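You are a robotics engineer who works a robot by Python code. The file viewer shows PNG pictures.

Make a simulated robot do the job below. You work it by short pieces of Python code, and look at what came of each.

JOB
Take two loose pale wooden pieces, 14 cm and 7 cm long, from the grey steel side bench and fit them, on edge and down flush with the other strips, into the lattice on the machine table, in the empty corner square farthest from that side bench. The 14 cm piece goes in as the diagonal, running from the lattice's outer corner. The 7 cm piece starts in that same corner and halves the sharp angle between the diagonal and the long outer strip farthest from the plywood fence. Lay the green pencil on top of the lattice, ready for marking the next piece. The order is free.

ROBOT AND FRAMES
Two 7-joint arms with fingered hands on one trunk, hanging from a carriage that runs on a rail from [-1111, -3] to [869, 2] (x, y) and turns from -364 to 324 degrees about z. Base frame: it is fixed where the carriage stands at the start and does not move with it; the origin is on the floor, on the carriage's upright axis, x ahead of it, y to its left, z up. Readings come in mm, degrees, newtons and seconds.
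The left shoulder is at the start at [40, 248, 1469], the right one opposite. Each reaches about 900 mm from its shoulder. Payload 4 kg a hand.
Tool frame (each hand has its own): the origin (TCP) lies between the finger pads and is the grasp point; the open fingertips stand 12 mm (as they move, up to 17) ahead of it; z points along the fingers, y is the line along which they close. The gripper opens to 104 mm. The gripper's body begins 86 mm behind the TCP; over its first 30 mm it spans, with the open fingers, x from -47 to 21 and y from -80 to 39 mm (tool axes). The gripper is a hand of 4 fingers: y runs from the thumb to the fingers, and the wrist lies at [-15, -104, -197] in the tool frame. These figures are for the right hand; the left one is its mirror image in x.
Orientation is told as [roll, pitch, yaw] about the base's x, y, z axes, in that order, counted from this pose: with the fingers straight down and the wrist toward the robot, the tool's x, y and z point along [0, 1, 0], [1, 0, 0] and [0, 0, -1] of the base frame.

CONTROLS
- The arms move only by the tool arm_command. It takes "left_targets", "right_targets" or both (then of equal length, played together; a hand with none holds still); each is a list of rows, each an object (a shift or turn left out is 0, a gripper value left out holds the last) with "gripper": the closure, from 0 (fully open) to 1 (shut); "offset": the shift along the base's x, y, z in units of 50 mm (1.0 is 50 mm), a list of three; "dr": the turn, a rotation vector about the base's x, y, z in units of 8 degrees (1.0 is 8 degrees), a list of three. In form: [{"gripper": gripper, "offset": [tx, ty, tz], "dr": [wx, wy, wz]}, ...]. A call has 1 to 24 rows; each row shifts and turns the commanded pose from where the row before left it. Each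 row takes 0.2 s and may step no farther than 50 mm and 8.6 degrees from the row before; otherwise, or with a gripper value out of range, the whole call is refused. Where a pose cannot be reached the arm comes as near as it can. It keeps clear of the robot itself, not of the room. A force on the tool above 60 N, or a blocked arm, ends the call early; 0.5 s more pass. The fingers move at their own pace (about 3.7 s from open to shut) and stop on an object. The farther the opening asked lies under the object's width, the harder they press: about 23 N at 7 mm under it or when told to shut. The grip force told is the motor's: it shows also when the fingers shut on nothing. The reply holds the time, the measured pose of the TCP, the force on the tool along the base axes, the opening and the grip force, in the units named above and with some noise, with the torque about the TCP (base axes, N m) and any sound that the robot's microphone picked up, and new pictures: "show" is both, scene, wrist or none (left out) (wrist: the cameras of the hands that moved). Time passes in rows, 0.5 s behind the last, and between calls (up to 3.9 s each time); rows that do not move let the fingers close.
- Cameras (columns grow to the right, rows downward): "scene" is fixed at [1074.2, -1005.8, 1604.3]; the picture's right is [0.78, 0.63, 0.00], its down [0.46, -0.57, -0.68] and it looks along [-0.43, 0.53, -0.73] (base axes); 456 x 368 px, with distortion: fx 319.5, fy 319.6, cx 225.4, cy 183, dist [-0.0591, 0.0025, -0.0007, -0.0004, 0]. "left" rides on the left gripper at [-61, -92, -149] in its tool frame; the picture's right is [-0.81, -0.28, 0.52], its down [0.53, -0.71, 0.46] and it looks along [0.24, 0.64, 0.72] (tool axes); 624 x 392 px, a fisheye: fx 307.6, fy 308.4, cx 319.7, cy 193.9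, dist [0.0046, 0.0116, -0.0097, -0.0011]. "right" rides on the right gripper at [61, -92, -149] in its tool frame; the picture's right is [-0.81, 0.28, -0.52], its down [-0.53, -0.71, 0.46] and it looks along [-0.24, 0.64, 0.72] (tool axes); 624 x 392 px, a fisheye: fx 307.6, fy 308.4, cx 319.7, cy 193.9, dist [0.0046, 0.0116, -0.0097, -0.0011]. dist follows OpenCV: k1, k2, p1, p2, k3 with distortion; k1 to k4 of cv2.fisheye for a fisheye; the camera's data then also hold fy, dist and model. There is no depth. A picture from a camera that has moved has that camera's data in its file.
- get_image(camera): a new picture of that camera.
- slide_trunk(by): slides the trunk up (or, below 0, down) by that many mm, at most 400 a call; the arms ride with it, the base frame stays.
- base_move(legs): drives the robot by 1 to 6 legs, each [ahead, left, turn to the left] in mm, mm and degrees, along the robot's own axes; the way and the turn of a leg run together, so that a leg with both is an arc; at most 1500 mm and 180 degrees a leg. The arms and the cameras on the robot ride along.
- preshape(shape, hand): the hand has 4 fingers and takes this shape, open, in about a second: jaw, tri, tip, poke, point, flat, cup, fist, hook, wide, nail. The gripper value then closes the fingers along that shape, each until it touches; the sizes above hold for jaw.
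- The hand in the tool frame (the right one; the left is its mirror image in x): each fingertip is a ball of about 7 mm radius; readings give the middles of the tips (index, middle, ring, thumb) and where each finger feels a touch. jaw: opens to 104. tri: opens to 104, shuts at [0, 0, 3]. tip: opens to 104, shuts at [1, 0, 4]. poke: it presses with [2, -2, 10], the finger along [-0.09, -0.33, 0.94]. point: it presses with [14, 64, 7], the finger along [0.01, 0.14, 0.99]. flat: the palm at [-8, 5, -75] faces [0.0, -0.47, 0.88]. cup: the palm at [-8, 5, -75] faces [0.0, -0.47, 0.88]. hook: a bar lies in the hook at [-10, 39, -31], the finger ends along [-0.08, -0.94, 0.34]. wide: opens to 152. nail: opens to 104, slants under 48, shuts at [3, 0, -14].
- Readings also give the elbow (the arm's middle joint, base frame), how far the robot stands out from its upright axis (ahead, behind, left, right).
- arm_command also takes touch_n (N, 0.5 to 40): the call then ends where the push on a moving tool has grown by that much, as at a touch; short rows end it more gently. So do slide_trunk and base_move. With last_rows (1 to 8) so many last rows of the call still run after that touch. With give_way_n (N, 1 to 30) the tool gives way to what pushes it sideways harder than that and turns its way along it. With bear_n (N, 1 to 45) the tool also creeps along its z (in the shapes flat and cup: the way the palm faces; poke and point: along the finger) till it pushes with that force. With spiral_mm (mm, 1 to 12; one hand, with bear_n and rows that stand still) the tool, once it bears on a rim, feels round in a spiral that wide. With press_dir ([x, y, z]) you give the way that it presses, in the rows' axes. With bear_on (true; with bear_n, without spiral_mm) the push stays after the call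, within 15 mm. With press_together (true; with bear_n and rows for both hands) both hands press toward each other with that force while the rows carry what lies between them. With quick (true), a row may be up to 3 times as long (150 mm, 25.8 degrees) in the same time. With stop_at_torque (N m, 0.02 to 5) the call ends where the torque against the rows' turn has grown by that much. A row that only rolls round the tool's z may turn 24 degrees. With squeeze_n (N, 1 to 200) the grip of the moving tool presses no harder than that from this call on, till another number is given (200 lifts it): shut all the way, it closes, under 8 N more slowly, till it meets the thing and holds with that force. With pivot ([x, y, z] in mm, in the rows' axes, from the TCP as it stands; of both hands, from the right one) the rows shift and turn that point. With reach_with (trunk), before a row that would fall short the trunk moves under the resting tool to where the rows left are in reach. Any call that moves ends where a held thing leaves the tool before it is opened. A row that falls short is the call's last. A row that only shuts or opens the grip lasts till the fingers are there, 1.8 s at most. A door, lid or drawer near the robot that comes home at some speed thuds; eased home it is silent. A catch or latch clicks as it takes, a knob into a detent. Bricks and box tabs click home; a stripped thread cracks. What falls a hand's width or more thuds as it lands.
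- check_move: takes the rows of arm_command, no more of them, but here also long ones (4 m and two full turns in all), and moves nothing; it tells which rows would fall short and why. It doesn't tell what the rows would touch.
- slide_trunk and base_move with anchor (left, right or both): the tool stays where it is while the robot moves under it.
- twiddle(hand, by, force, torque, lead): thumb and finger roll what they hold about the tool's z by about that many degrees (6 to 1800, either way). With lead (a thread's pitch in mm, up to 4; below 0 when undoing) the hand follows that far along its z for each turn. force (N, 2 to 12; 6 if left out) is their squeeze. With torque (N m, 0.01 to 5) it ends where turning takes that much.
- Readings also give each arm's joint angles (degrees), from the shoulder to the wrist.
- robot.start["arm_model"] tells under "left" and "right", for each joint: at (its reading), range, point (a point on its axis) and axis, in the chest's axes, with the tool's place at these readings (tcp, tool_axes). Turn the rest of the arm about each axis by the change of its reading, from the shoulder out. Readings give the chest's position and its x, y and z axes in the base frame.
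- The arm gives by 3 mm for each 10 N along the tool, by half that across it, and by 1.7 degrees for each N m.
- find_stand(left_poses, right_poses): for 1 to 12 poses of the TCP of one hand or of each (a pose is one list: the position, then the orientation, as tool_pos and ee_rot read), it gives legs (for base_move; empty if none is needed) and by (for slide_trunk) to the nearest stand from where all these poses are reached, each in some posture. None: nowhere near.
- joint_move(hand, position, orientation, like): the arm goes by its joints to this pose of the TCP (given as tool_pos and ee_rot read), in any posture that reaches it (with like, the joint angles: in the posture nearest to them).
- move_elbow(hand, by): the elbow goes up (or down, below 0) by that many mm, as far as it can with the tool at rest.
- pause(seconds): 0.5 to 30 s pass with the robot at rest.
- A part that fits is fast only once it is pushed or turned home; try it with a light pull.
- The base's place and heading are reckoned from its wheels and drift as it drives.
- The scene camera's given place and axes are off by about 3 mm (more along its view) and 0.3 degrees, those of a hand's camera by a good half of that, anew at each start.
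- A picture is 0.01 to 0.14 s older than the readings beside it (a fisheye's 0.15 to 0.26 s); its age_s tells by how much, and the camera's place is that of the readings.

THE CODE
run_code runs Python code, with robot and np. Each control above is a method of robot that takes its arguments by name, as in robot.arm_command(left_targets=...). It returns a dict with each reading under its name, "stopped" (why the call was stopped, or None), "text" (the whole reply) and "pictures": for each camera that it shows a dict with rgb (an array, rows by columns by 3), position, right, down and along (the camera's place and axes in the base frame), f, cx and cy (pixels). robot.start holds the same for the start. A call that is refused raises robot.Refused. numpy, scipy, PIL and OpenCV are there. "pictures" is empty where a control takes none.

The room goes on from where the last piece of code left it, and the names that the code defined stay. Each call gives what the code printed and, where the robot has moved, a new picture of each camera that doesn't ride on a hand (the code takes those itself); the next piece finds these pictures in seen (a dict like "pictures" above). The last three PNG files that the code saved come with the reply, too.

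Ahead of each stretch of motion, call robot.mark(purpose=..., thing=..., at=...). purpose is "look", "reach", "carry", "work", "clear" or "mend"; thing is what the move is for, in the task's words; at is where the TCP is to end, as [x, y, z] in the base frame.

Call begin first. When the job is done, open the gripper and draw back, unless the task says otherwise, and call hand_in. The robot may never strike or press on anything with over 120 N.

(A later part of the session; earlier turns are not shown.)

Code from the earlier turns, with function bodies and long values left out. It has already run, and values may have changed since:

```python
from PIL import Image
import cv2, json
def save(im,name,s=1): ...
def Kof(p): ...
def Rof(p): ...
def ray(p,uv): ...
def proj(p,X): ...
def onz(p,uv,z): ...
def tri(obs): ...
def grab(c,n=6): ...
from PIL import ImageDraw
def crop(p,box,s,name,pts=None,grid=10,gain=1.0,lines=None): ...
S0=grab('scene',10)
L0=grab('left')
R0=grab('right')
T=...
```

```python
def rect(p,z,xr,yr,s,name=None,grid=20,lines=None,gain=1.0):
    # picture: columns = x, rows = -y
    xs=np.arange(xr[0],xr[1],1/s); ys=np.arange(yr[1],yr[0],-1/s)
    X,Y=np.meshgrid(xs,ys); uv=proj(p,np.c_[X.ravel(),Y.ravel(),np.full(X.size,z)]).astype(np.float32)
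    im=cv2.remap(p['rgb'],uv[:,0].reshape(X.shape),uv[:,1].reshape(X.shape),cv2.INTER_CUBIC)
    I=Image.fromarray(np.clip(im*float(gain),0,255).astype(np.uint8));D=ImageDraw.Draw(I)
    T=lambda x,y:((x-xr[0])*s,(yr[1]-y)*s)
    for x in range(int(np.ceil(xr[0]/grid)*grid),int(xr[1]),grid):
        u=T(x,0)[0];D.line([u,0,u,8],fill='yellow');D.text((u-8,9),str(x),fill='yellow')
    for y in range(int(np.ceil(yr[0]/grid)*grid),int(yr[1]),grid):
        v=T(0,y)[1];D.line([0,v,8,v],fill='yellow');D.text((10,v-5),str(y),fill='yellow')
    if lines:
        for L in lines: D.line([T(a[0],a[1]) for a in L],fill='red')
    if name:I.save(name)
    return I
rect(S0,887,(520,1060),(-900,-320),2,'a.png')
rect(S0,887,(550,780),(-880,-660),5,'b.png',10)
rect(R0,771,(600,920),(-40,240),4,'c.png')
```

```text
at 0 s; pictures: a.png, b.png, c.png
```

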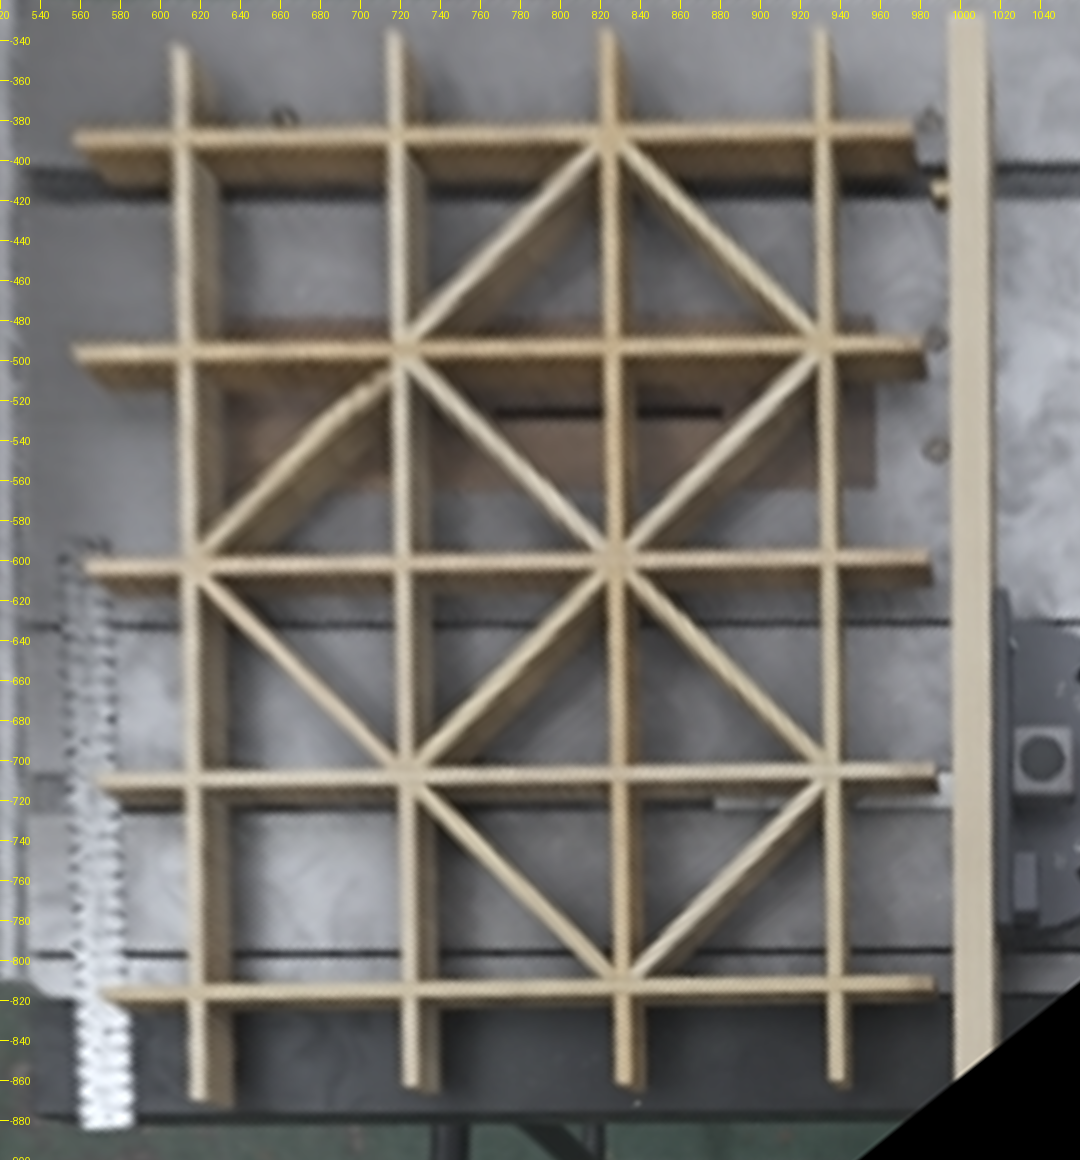

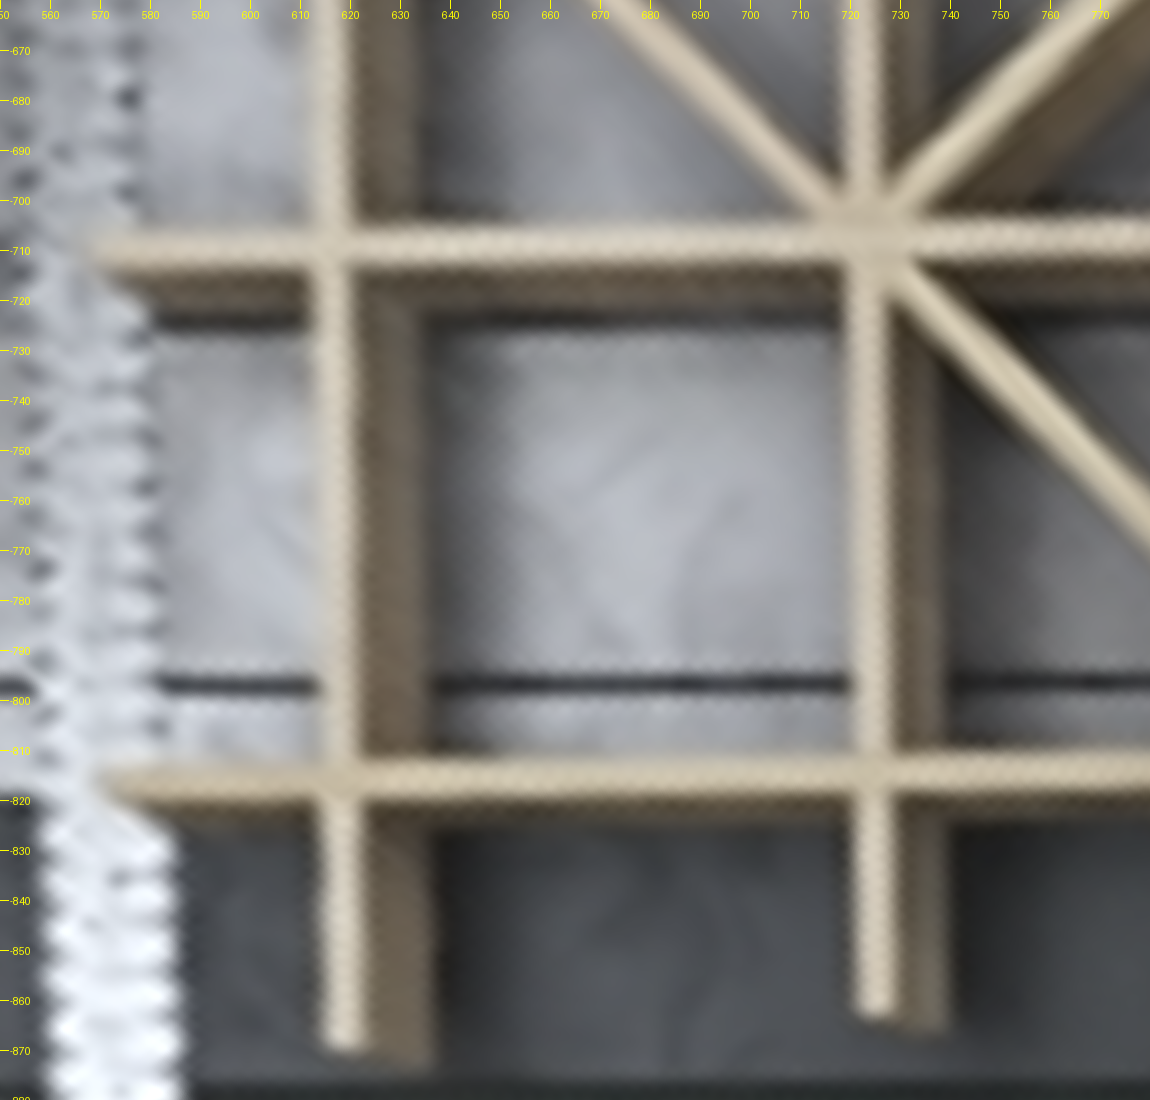

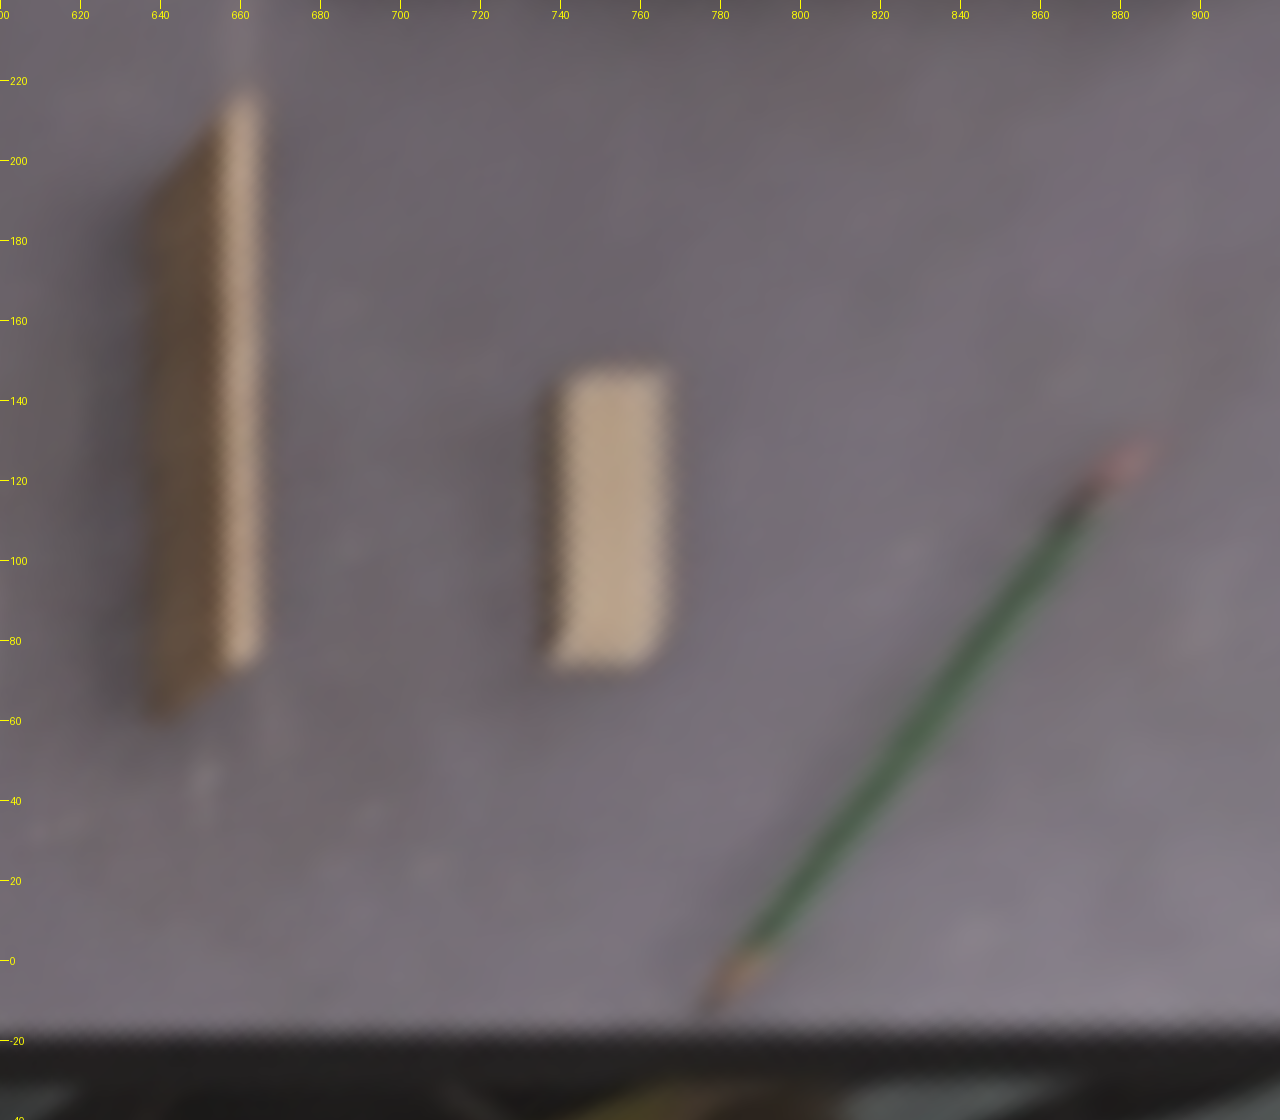

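```python
from scipy.spatial.transform import Rotation as Rot
from scipy.optimize import least_squares
R00=np.array([[0,1,0],[1,0,0],[0,0,-1.]]).T
def Rt(rpy): return Rot.from_euler('xyz',rpy,degrees=True).as_matrix()@R00
def rpy(R): return Rot.from_matrix(R@R00.T).as_euler('xyz',degrees=True)
def RV(v): return Rot.from_rotvec(np.radians(np.array(v,float))).as_matrix()
AM=robot.start['arm_model']
def fk(h,q):
    m=AM[h];R=np.eye(3);t=np.zeros(3);pts=[]
    for i in range(7):
        p=np.array(m['point'][i]);a=np.array(m['axis'][i]);a=a/np.linalg.norm(a)
        pts.append(R@p+t)
        Ri=RV(a*(q[i]-m['at'][i])); t=R@(p-Ri@p)+t; R=R@Ri
    return R@np.array(m['tcp'])+t,R@np.array(m['tool_axes']).T,np.array(pts)
def ik(h,pos,R,st,q0,w=0.02):
    C=RV([0,0,st[1]]);c=np.array([st[0],0,st[2]])
    p=C.T@(np.array(pos)-c);Rr=C.T@R;rg=np.array(AM[h]['range'])
    def f(q):
        a,b,_=fk(h,q)
        return np.r_[a-p,200*Rot.from_matrix(b@Rr.T).as_rotvec(),w*(q-q0)]
    s=least_squares(f,np.clip(q0,rg[:,0]+1,rg[:,1]-1),bounds=(rg[:,0],rg[:,1]),max_nfev=60)
    pts=fk(h,s.x)[2]@C.T+c
    return s.x,np.linalg.norm(s.fun[:6]),pts
RP=[[646,132,780,0,0,0],[670,-762,877,0,0,-44],[641,-757,882,0,0,-22],[670,-762,960,0,0,-44]]
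LP=[[755,93,770,0,0,0],[834,60,770,0,0,-37],[720,-430,891,0,0,-80]]
print(robot.find_stand(left_poses=LP,right_poses=RP))
for st in [(350,-25,1300),(400,-30,1330),(380,-20,1320)]:
    print(st)
    for h,PP in (('right',RP),('left',LP)):
        for p in PP:
            q,e,pts=ik(h,p[:3],Rt(p[3:]),st,np.array([30,30,-40,90,0,-40,60.]))
            print(h,p,q,round(e,1),'elbow',pts[3])
```

```text
{'stopped': None, 'text': 'legs: [[522.3, 1.4, 0.0], [0.0, 0.0, -30.0]]\nby: -200.0', 'legs': [[522.3, 1.4, 0.0], [0.0, 0.0, -30.0]], 'by': -200.0, 'pictures': {}}
(350, -25, 1300)
right [646, 132, 780, 0, 0, 0] [  6.1  -9.9 -82.4  82.7 -27.2 -74.1  61.5] 0.0 elbow [ 351.4 -180.2  987.7]
right [670, -762, 877, 0, 0, -44] [ 29.   53.7 -29.8  68.4  45.1 -48.   23.9] 0.0 elbow [ 285.5 -522.6 1134.2]
right [641, -757, 882, 0, 0, -22] [ 21.   53.4 -15.6  67.8  64.6 -49.6 -15.8] 0.0 elbow [ 263.1 -515.7 1124. ]
right [670, -762, 960, 0, 0, -44] [ 30.5  58.4 -25.4  77.   47.4 -57.9  24.4] 0.0 elbow [ 272.5 -535.2 1158. ]
left [755, 93, 770, 0, 0, 0] [-13.7  49.3 -41.1 122.  -13.9 -71.6  87.5] 0.0 elbow [ 561.3  432.3 1074. ]
left [834, 60, 770, 0, 0, -37] [  8.6  59.8 -53.2 111.1  10.6 -41.2  55.5] 0.0 elbow [ 646.   431.8 1120.4]
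left [720, -430, 891, 0, 0, -80] [ 45.2 -12.3 -61.6  60.2  31.  -56.8   4.3] 0.0 elbow [ 660.2   23.9 1090.9]
(400, -30, 1330)
right [646, 132, 780, 0, 0, 0] [ -0.2  -7.  -86.1  82.4 -32.8 -69.9  62.2] 0.0 elbow [ 346.4 -175.1 1011.6]
right [670, -762, 877, 0, 0, -44] [ 28.9  51.4 -33.   67.2  45.8 -44.2  20.8] 0.0 elbow [ 298.7 -509.  1153.8]
right [641, -757, 882, 0, 0, -22] [ 21.3  49.7 -16.8  65.8  65.4 -48.2 -22. ] 0.0 elbow [ 281.4 -497.6 1139.1]
right [670, -762, 960, 0, 0, -44] [ 29.7  56.8 -28.4  77.2  47.8 -54.1  22.4] 0.0 elbow [ 280.6 -522.  1178.4]
left [755, 93, 770, 0, 0, 0] [-20.8  50.2 -45.3 121.6 -23.4 -72.7  99.7] 0.0 elbow [ 625.1  428.6 1112.5]
left [834, 60, 770, 0, 0, -37] [ -5.   61.2 -49.8 114.3  -5.5 -41.6  70. ] 0.0 elbow [ 699.   429.4 1152. ]
left [720, -430, 891, 0, 0, -80] [ 41.1  -6.8 -66.1  68.2  25.4 -56.6  15.1] 0.0 elbow [ 715.3   28.3 1097.7]
(380, -20, 1320)
right [646, 132, 780, 0, 0, 0] [  2.7  -6.2 -81.6  84.6 -31.6 -74.3  66. ] 0.0 elbow [ 373.6 -192.5 1001.3]
right [670, -762, 877, 0, 0, -44] [ 16.8  68.2 -33.   75.1  51.8 -37.8  34.2] 0.0 elbow [ 291.8 -546.2 1197.4]
right [641, -757, 882, 0, 0, -22] [  0.2  56.1   2.2  73.4  67.5 -47.  -17.8] 0.0 elbow [ 269.6 -511.6 1140.4]
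right [670, -762, 960, 0, 0, -44] [ 10.5  73.7 -19.6  84.1  55.4 -47.1  32.8] 0.0 elbow [ 271.2 -553.  1226.1]
left [755, 93, 770, 0, 0, 0] [-12.6  43.8 -45.1 118.6 -18.5 -69.8  84.1] 0.0 elbow [ 542.8  427.3 1072. ]
left [834, 60, 770, 0, 0, -37] [  9.9  53.5 -56.5 108.7   7.9 -41.7  51.8] 0.0 elbow [ 636.5  432.1 1112.3]
left [720, -430, 891, 0, 0, -80] [ 42.3 -19.4 -64.2  54.6  28.3 -53.9   2.8] 0.0 elbow [ 653.9   22.2 1109.5]
at 0 s; pictures: scene
```

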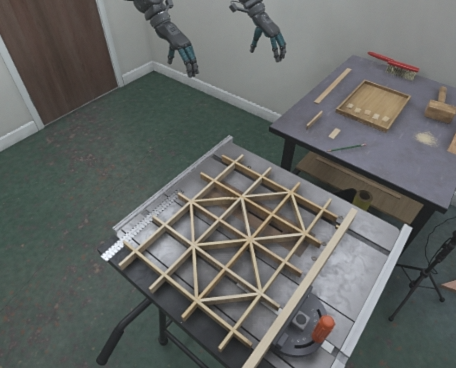

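```python
def state(n=1):
    rs=[robot.get_image(camera='scene') for i in range(n)]
    return rs
r=robot.get_image(camera='left'); print(r.keys()); print(r['text'])
def longrows(p0,R0_,poses):
    rows=[]
    for p,R in poses:
        rows.append({'offset':list((np.array(p)-p0)/50),'dr':list(np.degrees(Rot.from_matrix(R@R0_.T).as_rotvec())/8)})
        p0=np.array(p,float);R0_=R
    return rows
def eq(p,st):
    C=RV([0,0,st[1]]);return (C.T@(np.array(p[:3])-[st[0],0,st[2]])+[0,0,1469],C.T@Rt(p[3:]))
s0=robot.start
for st in [(400,0,1320),(400,-25,1320)]:
    RP=[[646,132,900,0,0,0],[646,132,780,0,0,0],[646,-100,960,0,0,0],[670,-762,960,0,0,-44],[670,-762,877,0,0,-44],[641,-757,882,0,0,-22],[834,60,770,0,0,-37]]
    LP=[[755,93,900,0,0,0],[755,93,770,0,0,0],[834,60,770,0,0,-37],[740,-440,891,0,0,-80]]
    print(st)
    print(robot.check_move(left_targets=longrows(np.array(s0['left_tool_pos']),Rt(s0['left_ee_rot']),[eq([780,330,950,0,0,0],st)]*len(RP)),right_targets=longrows(np.array(s0['right_tool_pos']),Rt(s0['right_ee_rot']),[eq(p,st) for p in RP]))['text'])
    print(robot.check_move(left_targets=longrows(np.array(s0['left_tool_pos']),Rt(s0['left_ee_rot']),[eq(p,st) for p in LP]),right_targets=longrows(np.array(s0['right_tool_pos']),Rt(s0['right_ee_rot']),[eq([620,-760,1050,0,0,-22],st)]*len(LP)))['text'])
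```

```text
dict_keys(['stopped', 'text', 'taken', 'pictures'])
taken
(400, 0, 1320)
right hand would fall short: row 1, 2, 3, 4, 5, 6, 7 (row 1: joint 4 at its end (1 is at the shoulder); short by 459.0 mm and 0.0 degrees; another posture of the arm reaches the last pose; with reach_with the robot looks for a place from which the rows are in reach)
left fingertips at the last pose, as now bent (base frame): [[438.0, 325.0, 1096.0], [439.0, 342.0, 1095.0], [440.0, 359.0, 1099.0], [321.0, 331.0, 1098.0]]
right fingertips at the last pose, as now bent (base frame): [[483.0, 30.0, 917.0], [473.0, 16.0, 916.0], [463.0, 2.0, 920.0], [386.0, 96.0, 918.0]]
left hand would fall short: row 4 (row 4: the arm would meet the robot's body; short by 107.0 mm and 9.0 degrees; no clear posture reaches the last pose from here; with reach_with the robot looks for a place from which the rows are in reach)
left fingertips at the last pose, as now bent (base frame): [[344.0, -497.0, 1037.0], [361.0, -495.0, 1036.0], [378.0, -493.0, 1040.0], [330.0, -381.0, 1039.0]]
right fingertips at the last pose, as now bent (base frame): [[275.0, -776.0, 1197.0], [269.0, -792.0, 1196.0], [263.0, -808.0, 1200.0], [164.0, -738.0, 1198.0]]
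(400, -25, 1320)
left hand would fall short: row 1, 2, 3, 4, 5, 6, 7 (row 1: joint 4 at its end (1 is at the shoulder); short by 272.0 mm and 12.0 degrees; the last pose is in reach with the trunk moved by 50.0 mm; with reach_with the robot looks for a place from which the rows are in reach)
right hand would fall short: row 1, 2, 3, 7 (row 1: joint 4 at its end (1 is at the shoulder); short by 568.0 mm and 25.0 degrees; the last pose is in reach with the trunk moved by -250.0 mm; with reach_with the robot looks for a place from which the rows are in reach)
left fingertips at the last pose, as now bent (base frame): [[260.0, 480.0, 1096.0], [253.0, 496.0, 1095.0], [247.0, 512.0, 1099.0], [151.0, 436.0, 1098.0]]
right fingertips at the last pose, as now bent (base frame): [[425.0, 232.0, 917.0], [422.0, 215.0, 916.0], [419.0, 198.0, 920.0], [309.0, 250.0, 918.0]]
left hand would fall short: row 1 (row 1: joint 4 at its end (1 is at the shoulder); short by 5.0 mm and 0.0 degrees; another posture of the arm reaches the last pose; with reach_with the robot looks for a place from which the rows are in reach)
left fingertips at the last pose, as now bent (base frame): [[522.0, -305.0, 1037.0], [536.0, -296.0, 1036.0], [551.0, -287.0, 1040.0], [460.0, -205.0, 1039.0]]
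right fingertips at the last pose, as now bent (base frame): [[577.0, -587.0, 1197.0], [579.0, -603.0, 1196.0], [580.0, -620.0, 1200.0], [461.0, -599.0, 1198.0]]
at 0 s; pictures: scene
```

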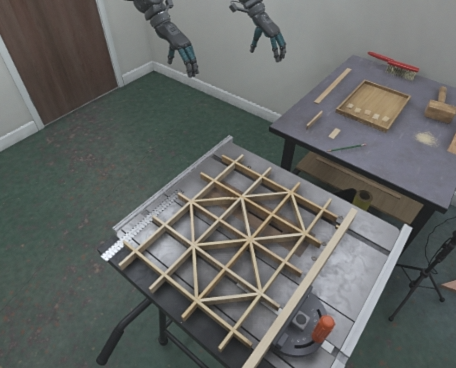

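```python
def chk(LP,RP,s=None,full=False):
    s=s or cur
    kw={}
    if LP: kw['left_targets']=longrows(np.array(s['left_tool_pos']),Rt(s['left_ee_rot']),LP)
    if RP: kw['right_targets']=longrows(np.array(s['right_tool_pos']),Rt(s['right_ee_rot']),RP)
    r=robot.check_move(**kw)
    print('\n'.join(l for l in r['text'].split('\n') if full or 'fingertips' not in l))
    return r
cur=s0
for st in [(380,0,1320),(380,-20,1320),(330,-20,1300),(380,-25,1300)]:
    RP=[(np.array([430,-280,1040]),R00)]+[eq(p,st) for p in [[680,-100,900,0,0,0],[646,132,860,0,0,0],[646,132,780,0,0,0],[646,100,860,0,0,0],[680,-200,950,0,0,-10],[670,-762,960,0,0,-44],[670,-762,877,0,0,-44],[641,-757,882,0,0,-22]]]
    LP=[eq([830,0,950,0,0,0],st),eq([830,200,950,0,0,0],st)]+[eq([830,330,930,0,0,0],st)]*(len(RP)-2)
    print(st); r=chk(LP,RP)
    LP=[eq(p,st) for p in [[830,200,950,0,0,0],[755,93,860,0,0,0],[755,93,770,0,0,0],[834,60,770,0,0,-37],[800,-200,950,0,0,-60],[720,-430,891,0,0,-80]]]
    chk(LP,[eq([620,-760,1050,0,0,-22],st)]*len(LP))
print(r)
```

```text
(380, 0, 1320)
right hand would fall short: row 6, 7, 8, 9 (row 6: joint 4 at its end (1 is at the shoulder); short by 76.0 mm and 2.0 degrees; another posture of the arm reaches the last pose; with reach_with the robot looks for a place from which the rows are in reach)
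left hand would fall short: row 6 (row 6: joint 2 at its end (1 is at the shoulder); short by 81.0 mm and 6.0 degrees; no clear posture reaches the last pose from here; with reach_with the robot looks for a place from which the rows are in reach)
(380, -20, 1320)
every row is in reach
every row is in reach
(330, -20, 1300)
every row is in reach
every row is in reach
(380, -25, 1300)
left hand would fall short: row 2, 3 (row 2: joint 4 at its end (1 is at the shoulder); short by 91.0 mm and 0.0 degrees; another posture of the arm reaches the last pose; with reach_with the robot looks for a place from which the rows are in reach)
left hand would fall short: row 1, 2 (row 1: joint 4 at its end (1 is at the shoulder); short by 93.0 mm and 6.0 degrees; another posture of the arm reaches the last pose; with reach_with the robot looks for a place from which the rows are in reach)
{'stopped': None, 'text': 'left hand would fall short: row 2, 3 (row 2: joint 4 at its end (1 is at the shoulder); short by 91.0 mm and 0.0 degrees; another posture of the arm reaches the last pose; with reach_with the robot looks for a place from which the rows are in reach)\nleft fingertips at the last pose, as now bent (base frame): [[323.0, 510.0, 1096.0], [317.0, 525.0, 1095.0], [311.0, 541.0, 1099.0], [215.0, 466.0, 1098.0]]\nright fingertips at the last pose, as now bent (base frame): [[613.0, -566.0, 1049.0], [615.0, -583.0, 1048.0], [616.0, -600.0, 1052.0], [496.0, -579.0, 1050.0]]', 'left hand would fall short': 'row 2, 3 (row 2: joint 4 at its end (1 is at the shoulder); short by 91.0 mm and 0.0 degrees; another posture of the arm reaches the last pose; with reach_with the robot looks for a place from which the rows are in reach)', 'left fingertips at the last pose, as now bent (base frame)':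 [[323.0, 510.0, 1096.0], [317.0, 525.0, 1095.0], [311.0, 541.0, 1099.0], [215.0, 466.0, 1098.0]], 'right fingertips at the last pose, as now bent (base frame)': [[613.0, -566.0, 1049.0], [615.0, -583.0, 1048.0], [616.0, -600.0, 1052.0], [496.0, -579.0, 1050.0]], 'pictures': {}}
at 0 s; pictures: scene
```

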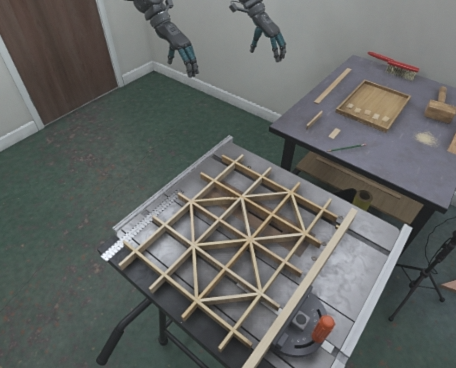

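```python
LOG=[]
def upd(r,pr=True):
    global cur
    cur=r; LOG.append({k:v for k,v in r.items() if k!='pictures'})
    if pr: print(r['text'])
    return r
robot.mark(purpose='reach',thing='14 cm piece',at=[646,132,782])
upd(robot.base_move(legs=[[350,0,0],[0,0,-20]]))
L1=grab('left');R1=grab('right');S1=grab('scene')
if not cur['stopped']:
    upd(robot.slide_trunk(by=-155),False);print(cur['stopped'])
    upd(robot.preshape(shape='tri',hand='right'),False)
    upd(robot.preshape(shape='nail',hand='left'))
L2=grab('left');R2=grab('right');S2=grab('scene')
save(L2['rgb'],'a.png',2);save(R2['rgb'],'b.png',2);save(L1['rgb'],'c.png',2)
```

```text
time_s: 3.5
left_tool_pos: [774.6, -173.8, 1066.3]
left_ee_rot: [0.0, 0.0, -19.9]
left_contact_force: [-0.5, -0.3, 1.0]
left_torque: [-0.01, 0.02, 0.0]
left_width: 103.5
left_grasp_force: 0.2
left_shape: jaw
left_fingertips: [[-5.9, 59.7, 3.6], [11.5, 59.7, 3.5], [28.3, 59.6, -0.3], [1.0, -58.7, 2.3]]
left_joint angles: [30.3, 16.3, -63.3, 106.9, 1.1, -89.4, 64.5]
left_elbow: [656.2, 222.5, 1199.2]
right_tool_pos: [551.6, -413.2, 1096.2]
right_ee_rot: [0.0, 0.1, -19.9]
right_contact_force: [-0.3, 0.4, -0.5]
right_torque: [0.01, 0.02, 0.02]
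right_width: 103.7
right_grasp_force: 0.1
right_shape: jaw
right_fingertips: [[6.2, 57.7, 3.8], [-11.3, 58.9, 3.7], [-27.6, 59.0, 0.6], [-0.4, -58.6, 2.2]]
right_joint angles: [-8.2, 100.6, -37.5, 143.8, 9.4, -46.7, 92.0]
right_elbow: [218.9, -558.9, 1509.4]
trunk travel left (down, up): [-591.0, 172.0]
robot x, y, heading: [351.5, -0.4, -19.7]
stands out: [535.0, 94.0, 381.0, 646.0]
chest position: [349.1, 0.0, 1467.7]
chest axes: [[0.9401, -0.3409, -0.0001], [0.3409, 0.9401, 0.0], [0.0001, 0.0, 1.0]]
None
time_s: 7.8
left_tool_pos: [774.4, -173.8, 911.3]
left_ee_rot: [0.1, 0.0, -19.9]
left_contact_force: [0.1, 0.8, -0.7]
left_torque: [0.03, 0.0, -0.01]
left_width: 101.6
left_grasp_force: 0.1
left_shape: nail
left_fingertips: [[0.0, 56.2, 2.9], [9.6, -2.5, -42.5], [25.3, -7.8, -50.9], [1.0, -58.7, 2.3]]
left_joint angles: [30.2, 16.3, -63.3, 107.0, 1.1, -89.4, 64.4]
left_elbow: [658.1, 223.3, 1045.0]
right_tool_pos: [550.6, -413.0, 941.5]
right_ee_rot: [0.1, 0.0, -19.9]
right_contact_force: [-0.3, -0.9, -0.4]
right_torque: [-0.06, -0.01, 0.0]
right_width: 102.6
right_grasp_force: 0.1
right_shape: tri
right_fingertips: [[7.9, 58.3, 2.6], [-8.4, 59.3, 3.8], [-24.7, -7.6, -54.5], [-0.6, -59.8, 2.2]]
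right_joint angles: [-7.9, 100.5, -37.7, 143.8, 9.4, -46.7, 91.9]
right_elbow: [219.1, -557.8, 1349.7]
trunk travel left (down, up): [-436.0, 327.0]
robot x, y, heading: [351.5, -0.4, -19.8]
stands out: [525.0, 94.0, 381.0, 646.0]
chest position: [350.1, 0.5, 1313.0]
chest axes: [[0.9399, -0.3414, 0.0], [0.3414, 0.9399, 0.0], [0.0, 0.0, 1.0]]
at 8 s; pictures: scene, a.png, b.png, c.png
```

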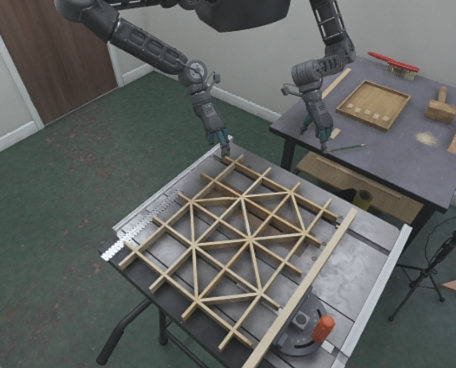

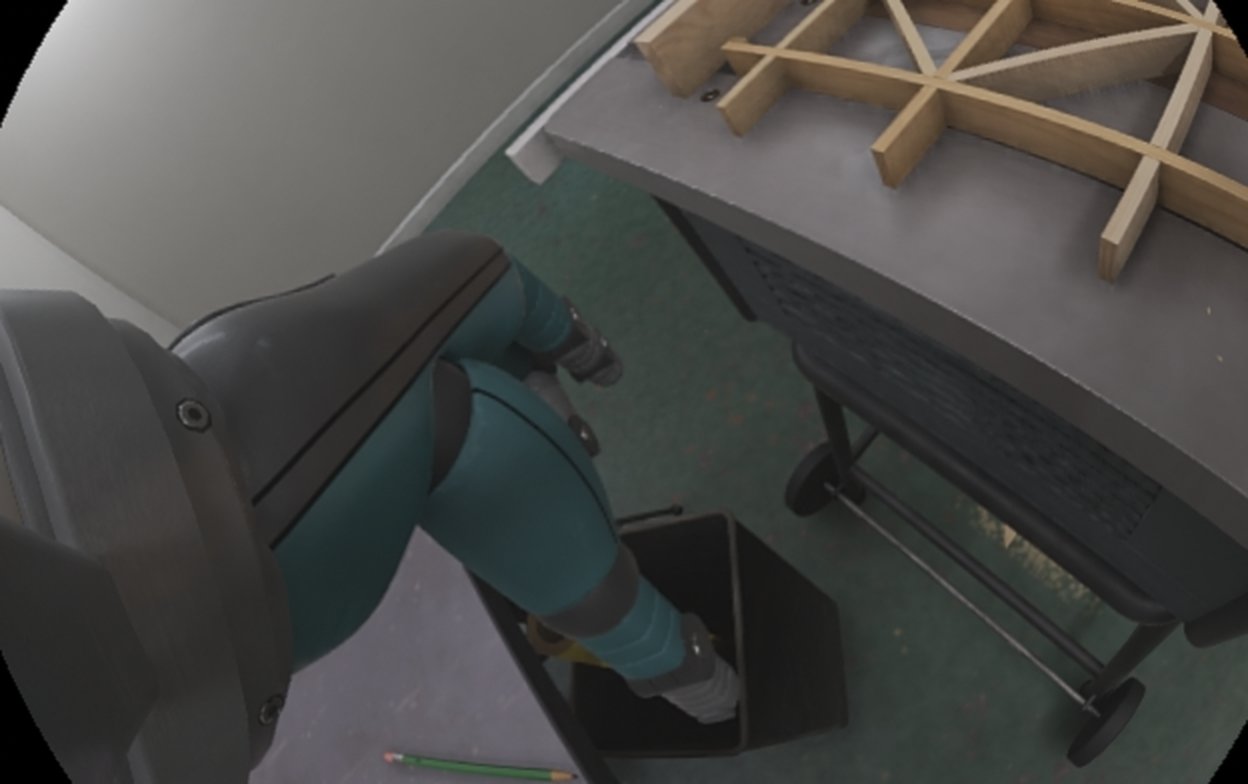

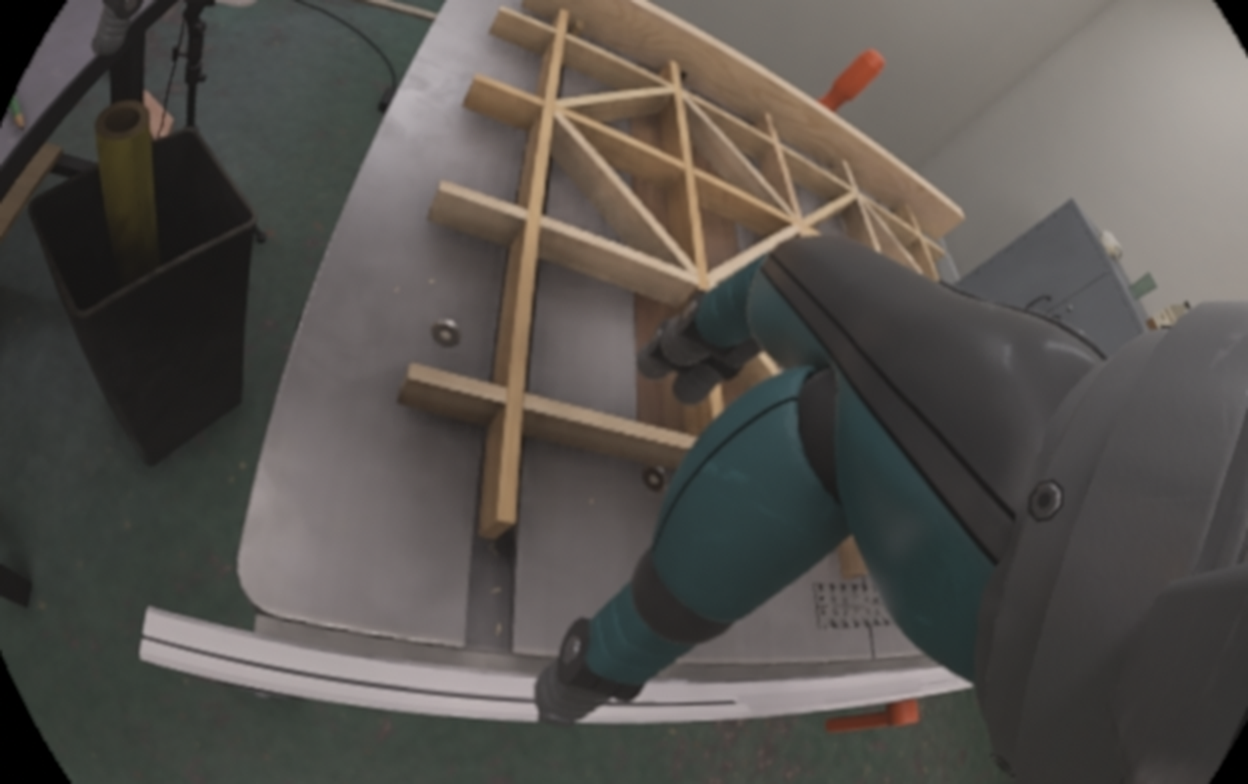

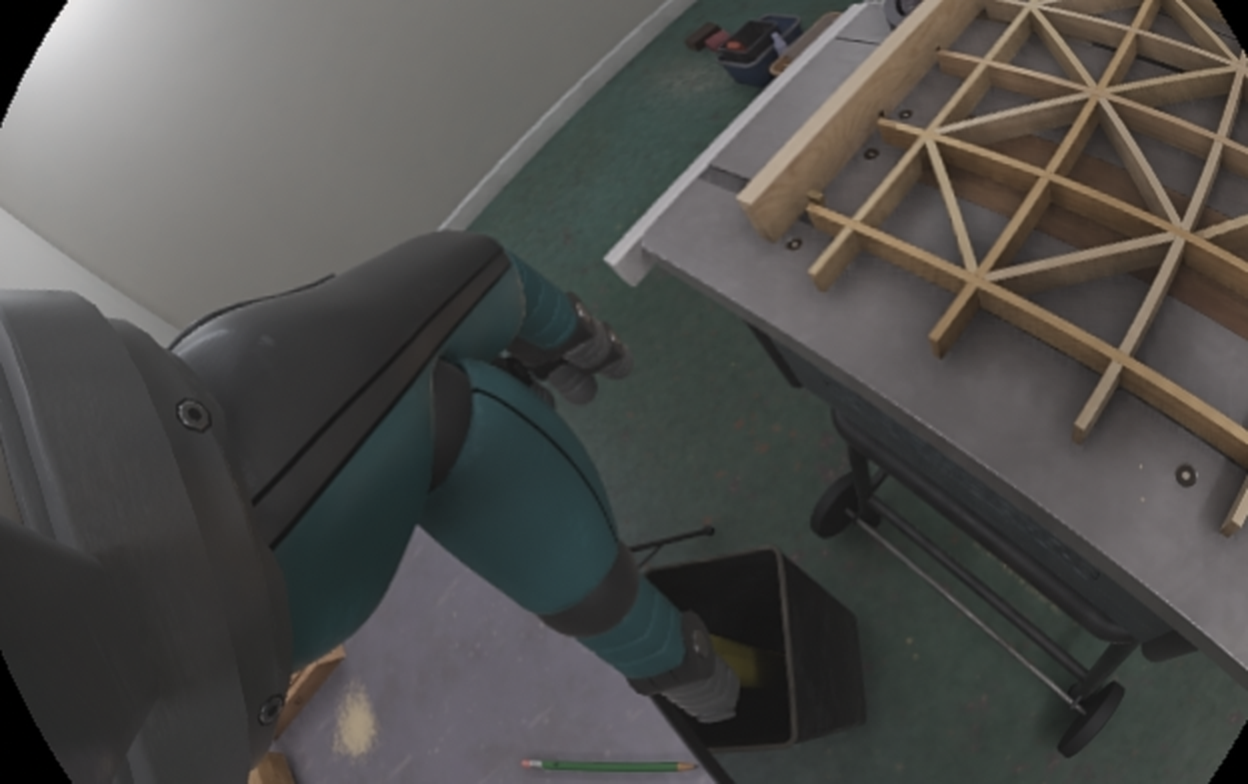

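```python
# lattice params: x0,y0 (centre of outer corner crossing of target square), ztop, angle, pitch, thickness
LAT=np.array([618.2,-816.0,887,0.95,106.7,8.0])
def l2w(lat,P):
    P=np.array(P,float).reshape(-1,3); return P@RV([0,0,lat[3]]).T+lat[:3]
def latsegs(lat,cells=None,m=12):
    p,t=lat[4],lat[5];S=[]
    for i in range(4):
        for j in range(-1,5):
            a,b=(-42,-m) if j<0 else ((4*p+m,4*p+38) if j==4 else (j*p+m,(j+1)*p-m))
            S.append(((i*p,a,0),(i*p,b,0),(1,0,0),('y',i,j)))
    for j in range(5):
        for i in range(-1,4):
            a,b=(-42,-m) if i<0 else ((3*p+m,3*p+38) if i==3 else (i*p+m,(i+1)*p-m))
            S.append(((a,j*p,0),(b,j*p,0),(0,1,0),('x',i,j)))
    return S
def latlines(lat):
    out=[]
    for a,b,n,k in latsegs(lat,m=lat[5]/2):
        for s in (-1,1):
            out.append(l2w(lat,np.linspace(a,b,6)+s*lat[5]/2*np.array(n)))
    return out
def over(p,lines,name,box=(0,0,624,392),s=2,**k): crop(p,box,s,name,lines=[proj(p,L) for L in lines],grid=k.pop('grid',20),**k)
over(R2,latlines(LAT),'a.png',(180,0,500,290),4)
over(L1,latlines(LAT),'b.png',(360,0,624,280),4)
over(R1,latlines(LAT),'c.png',(180,20,520,320),4)
```

```text
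at 8 s; pictures: a.png, b.png, c.png
```

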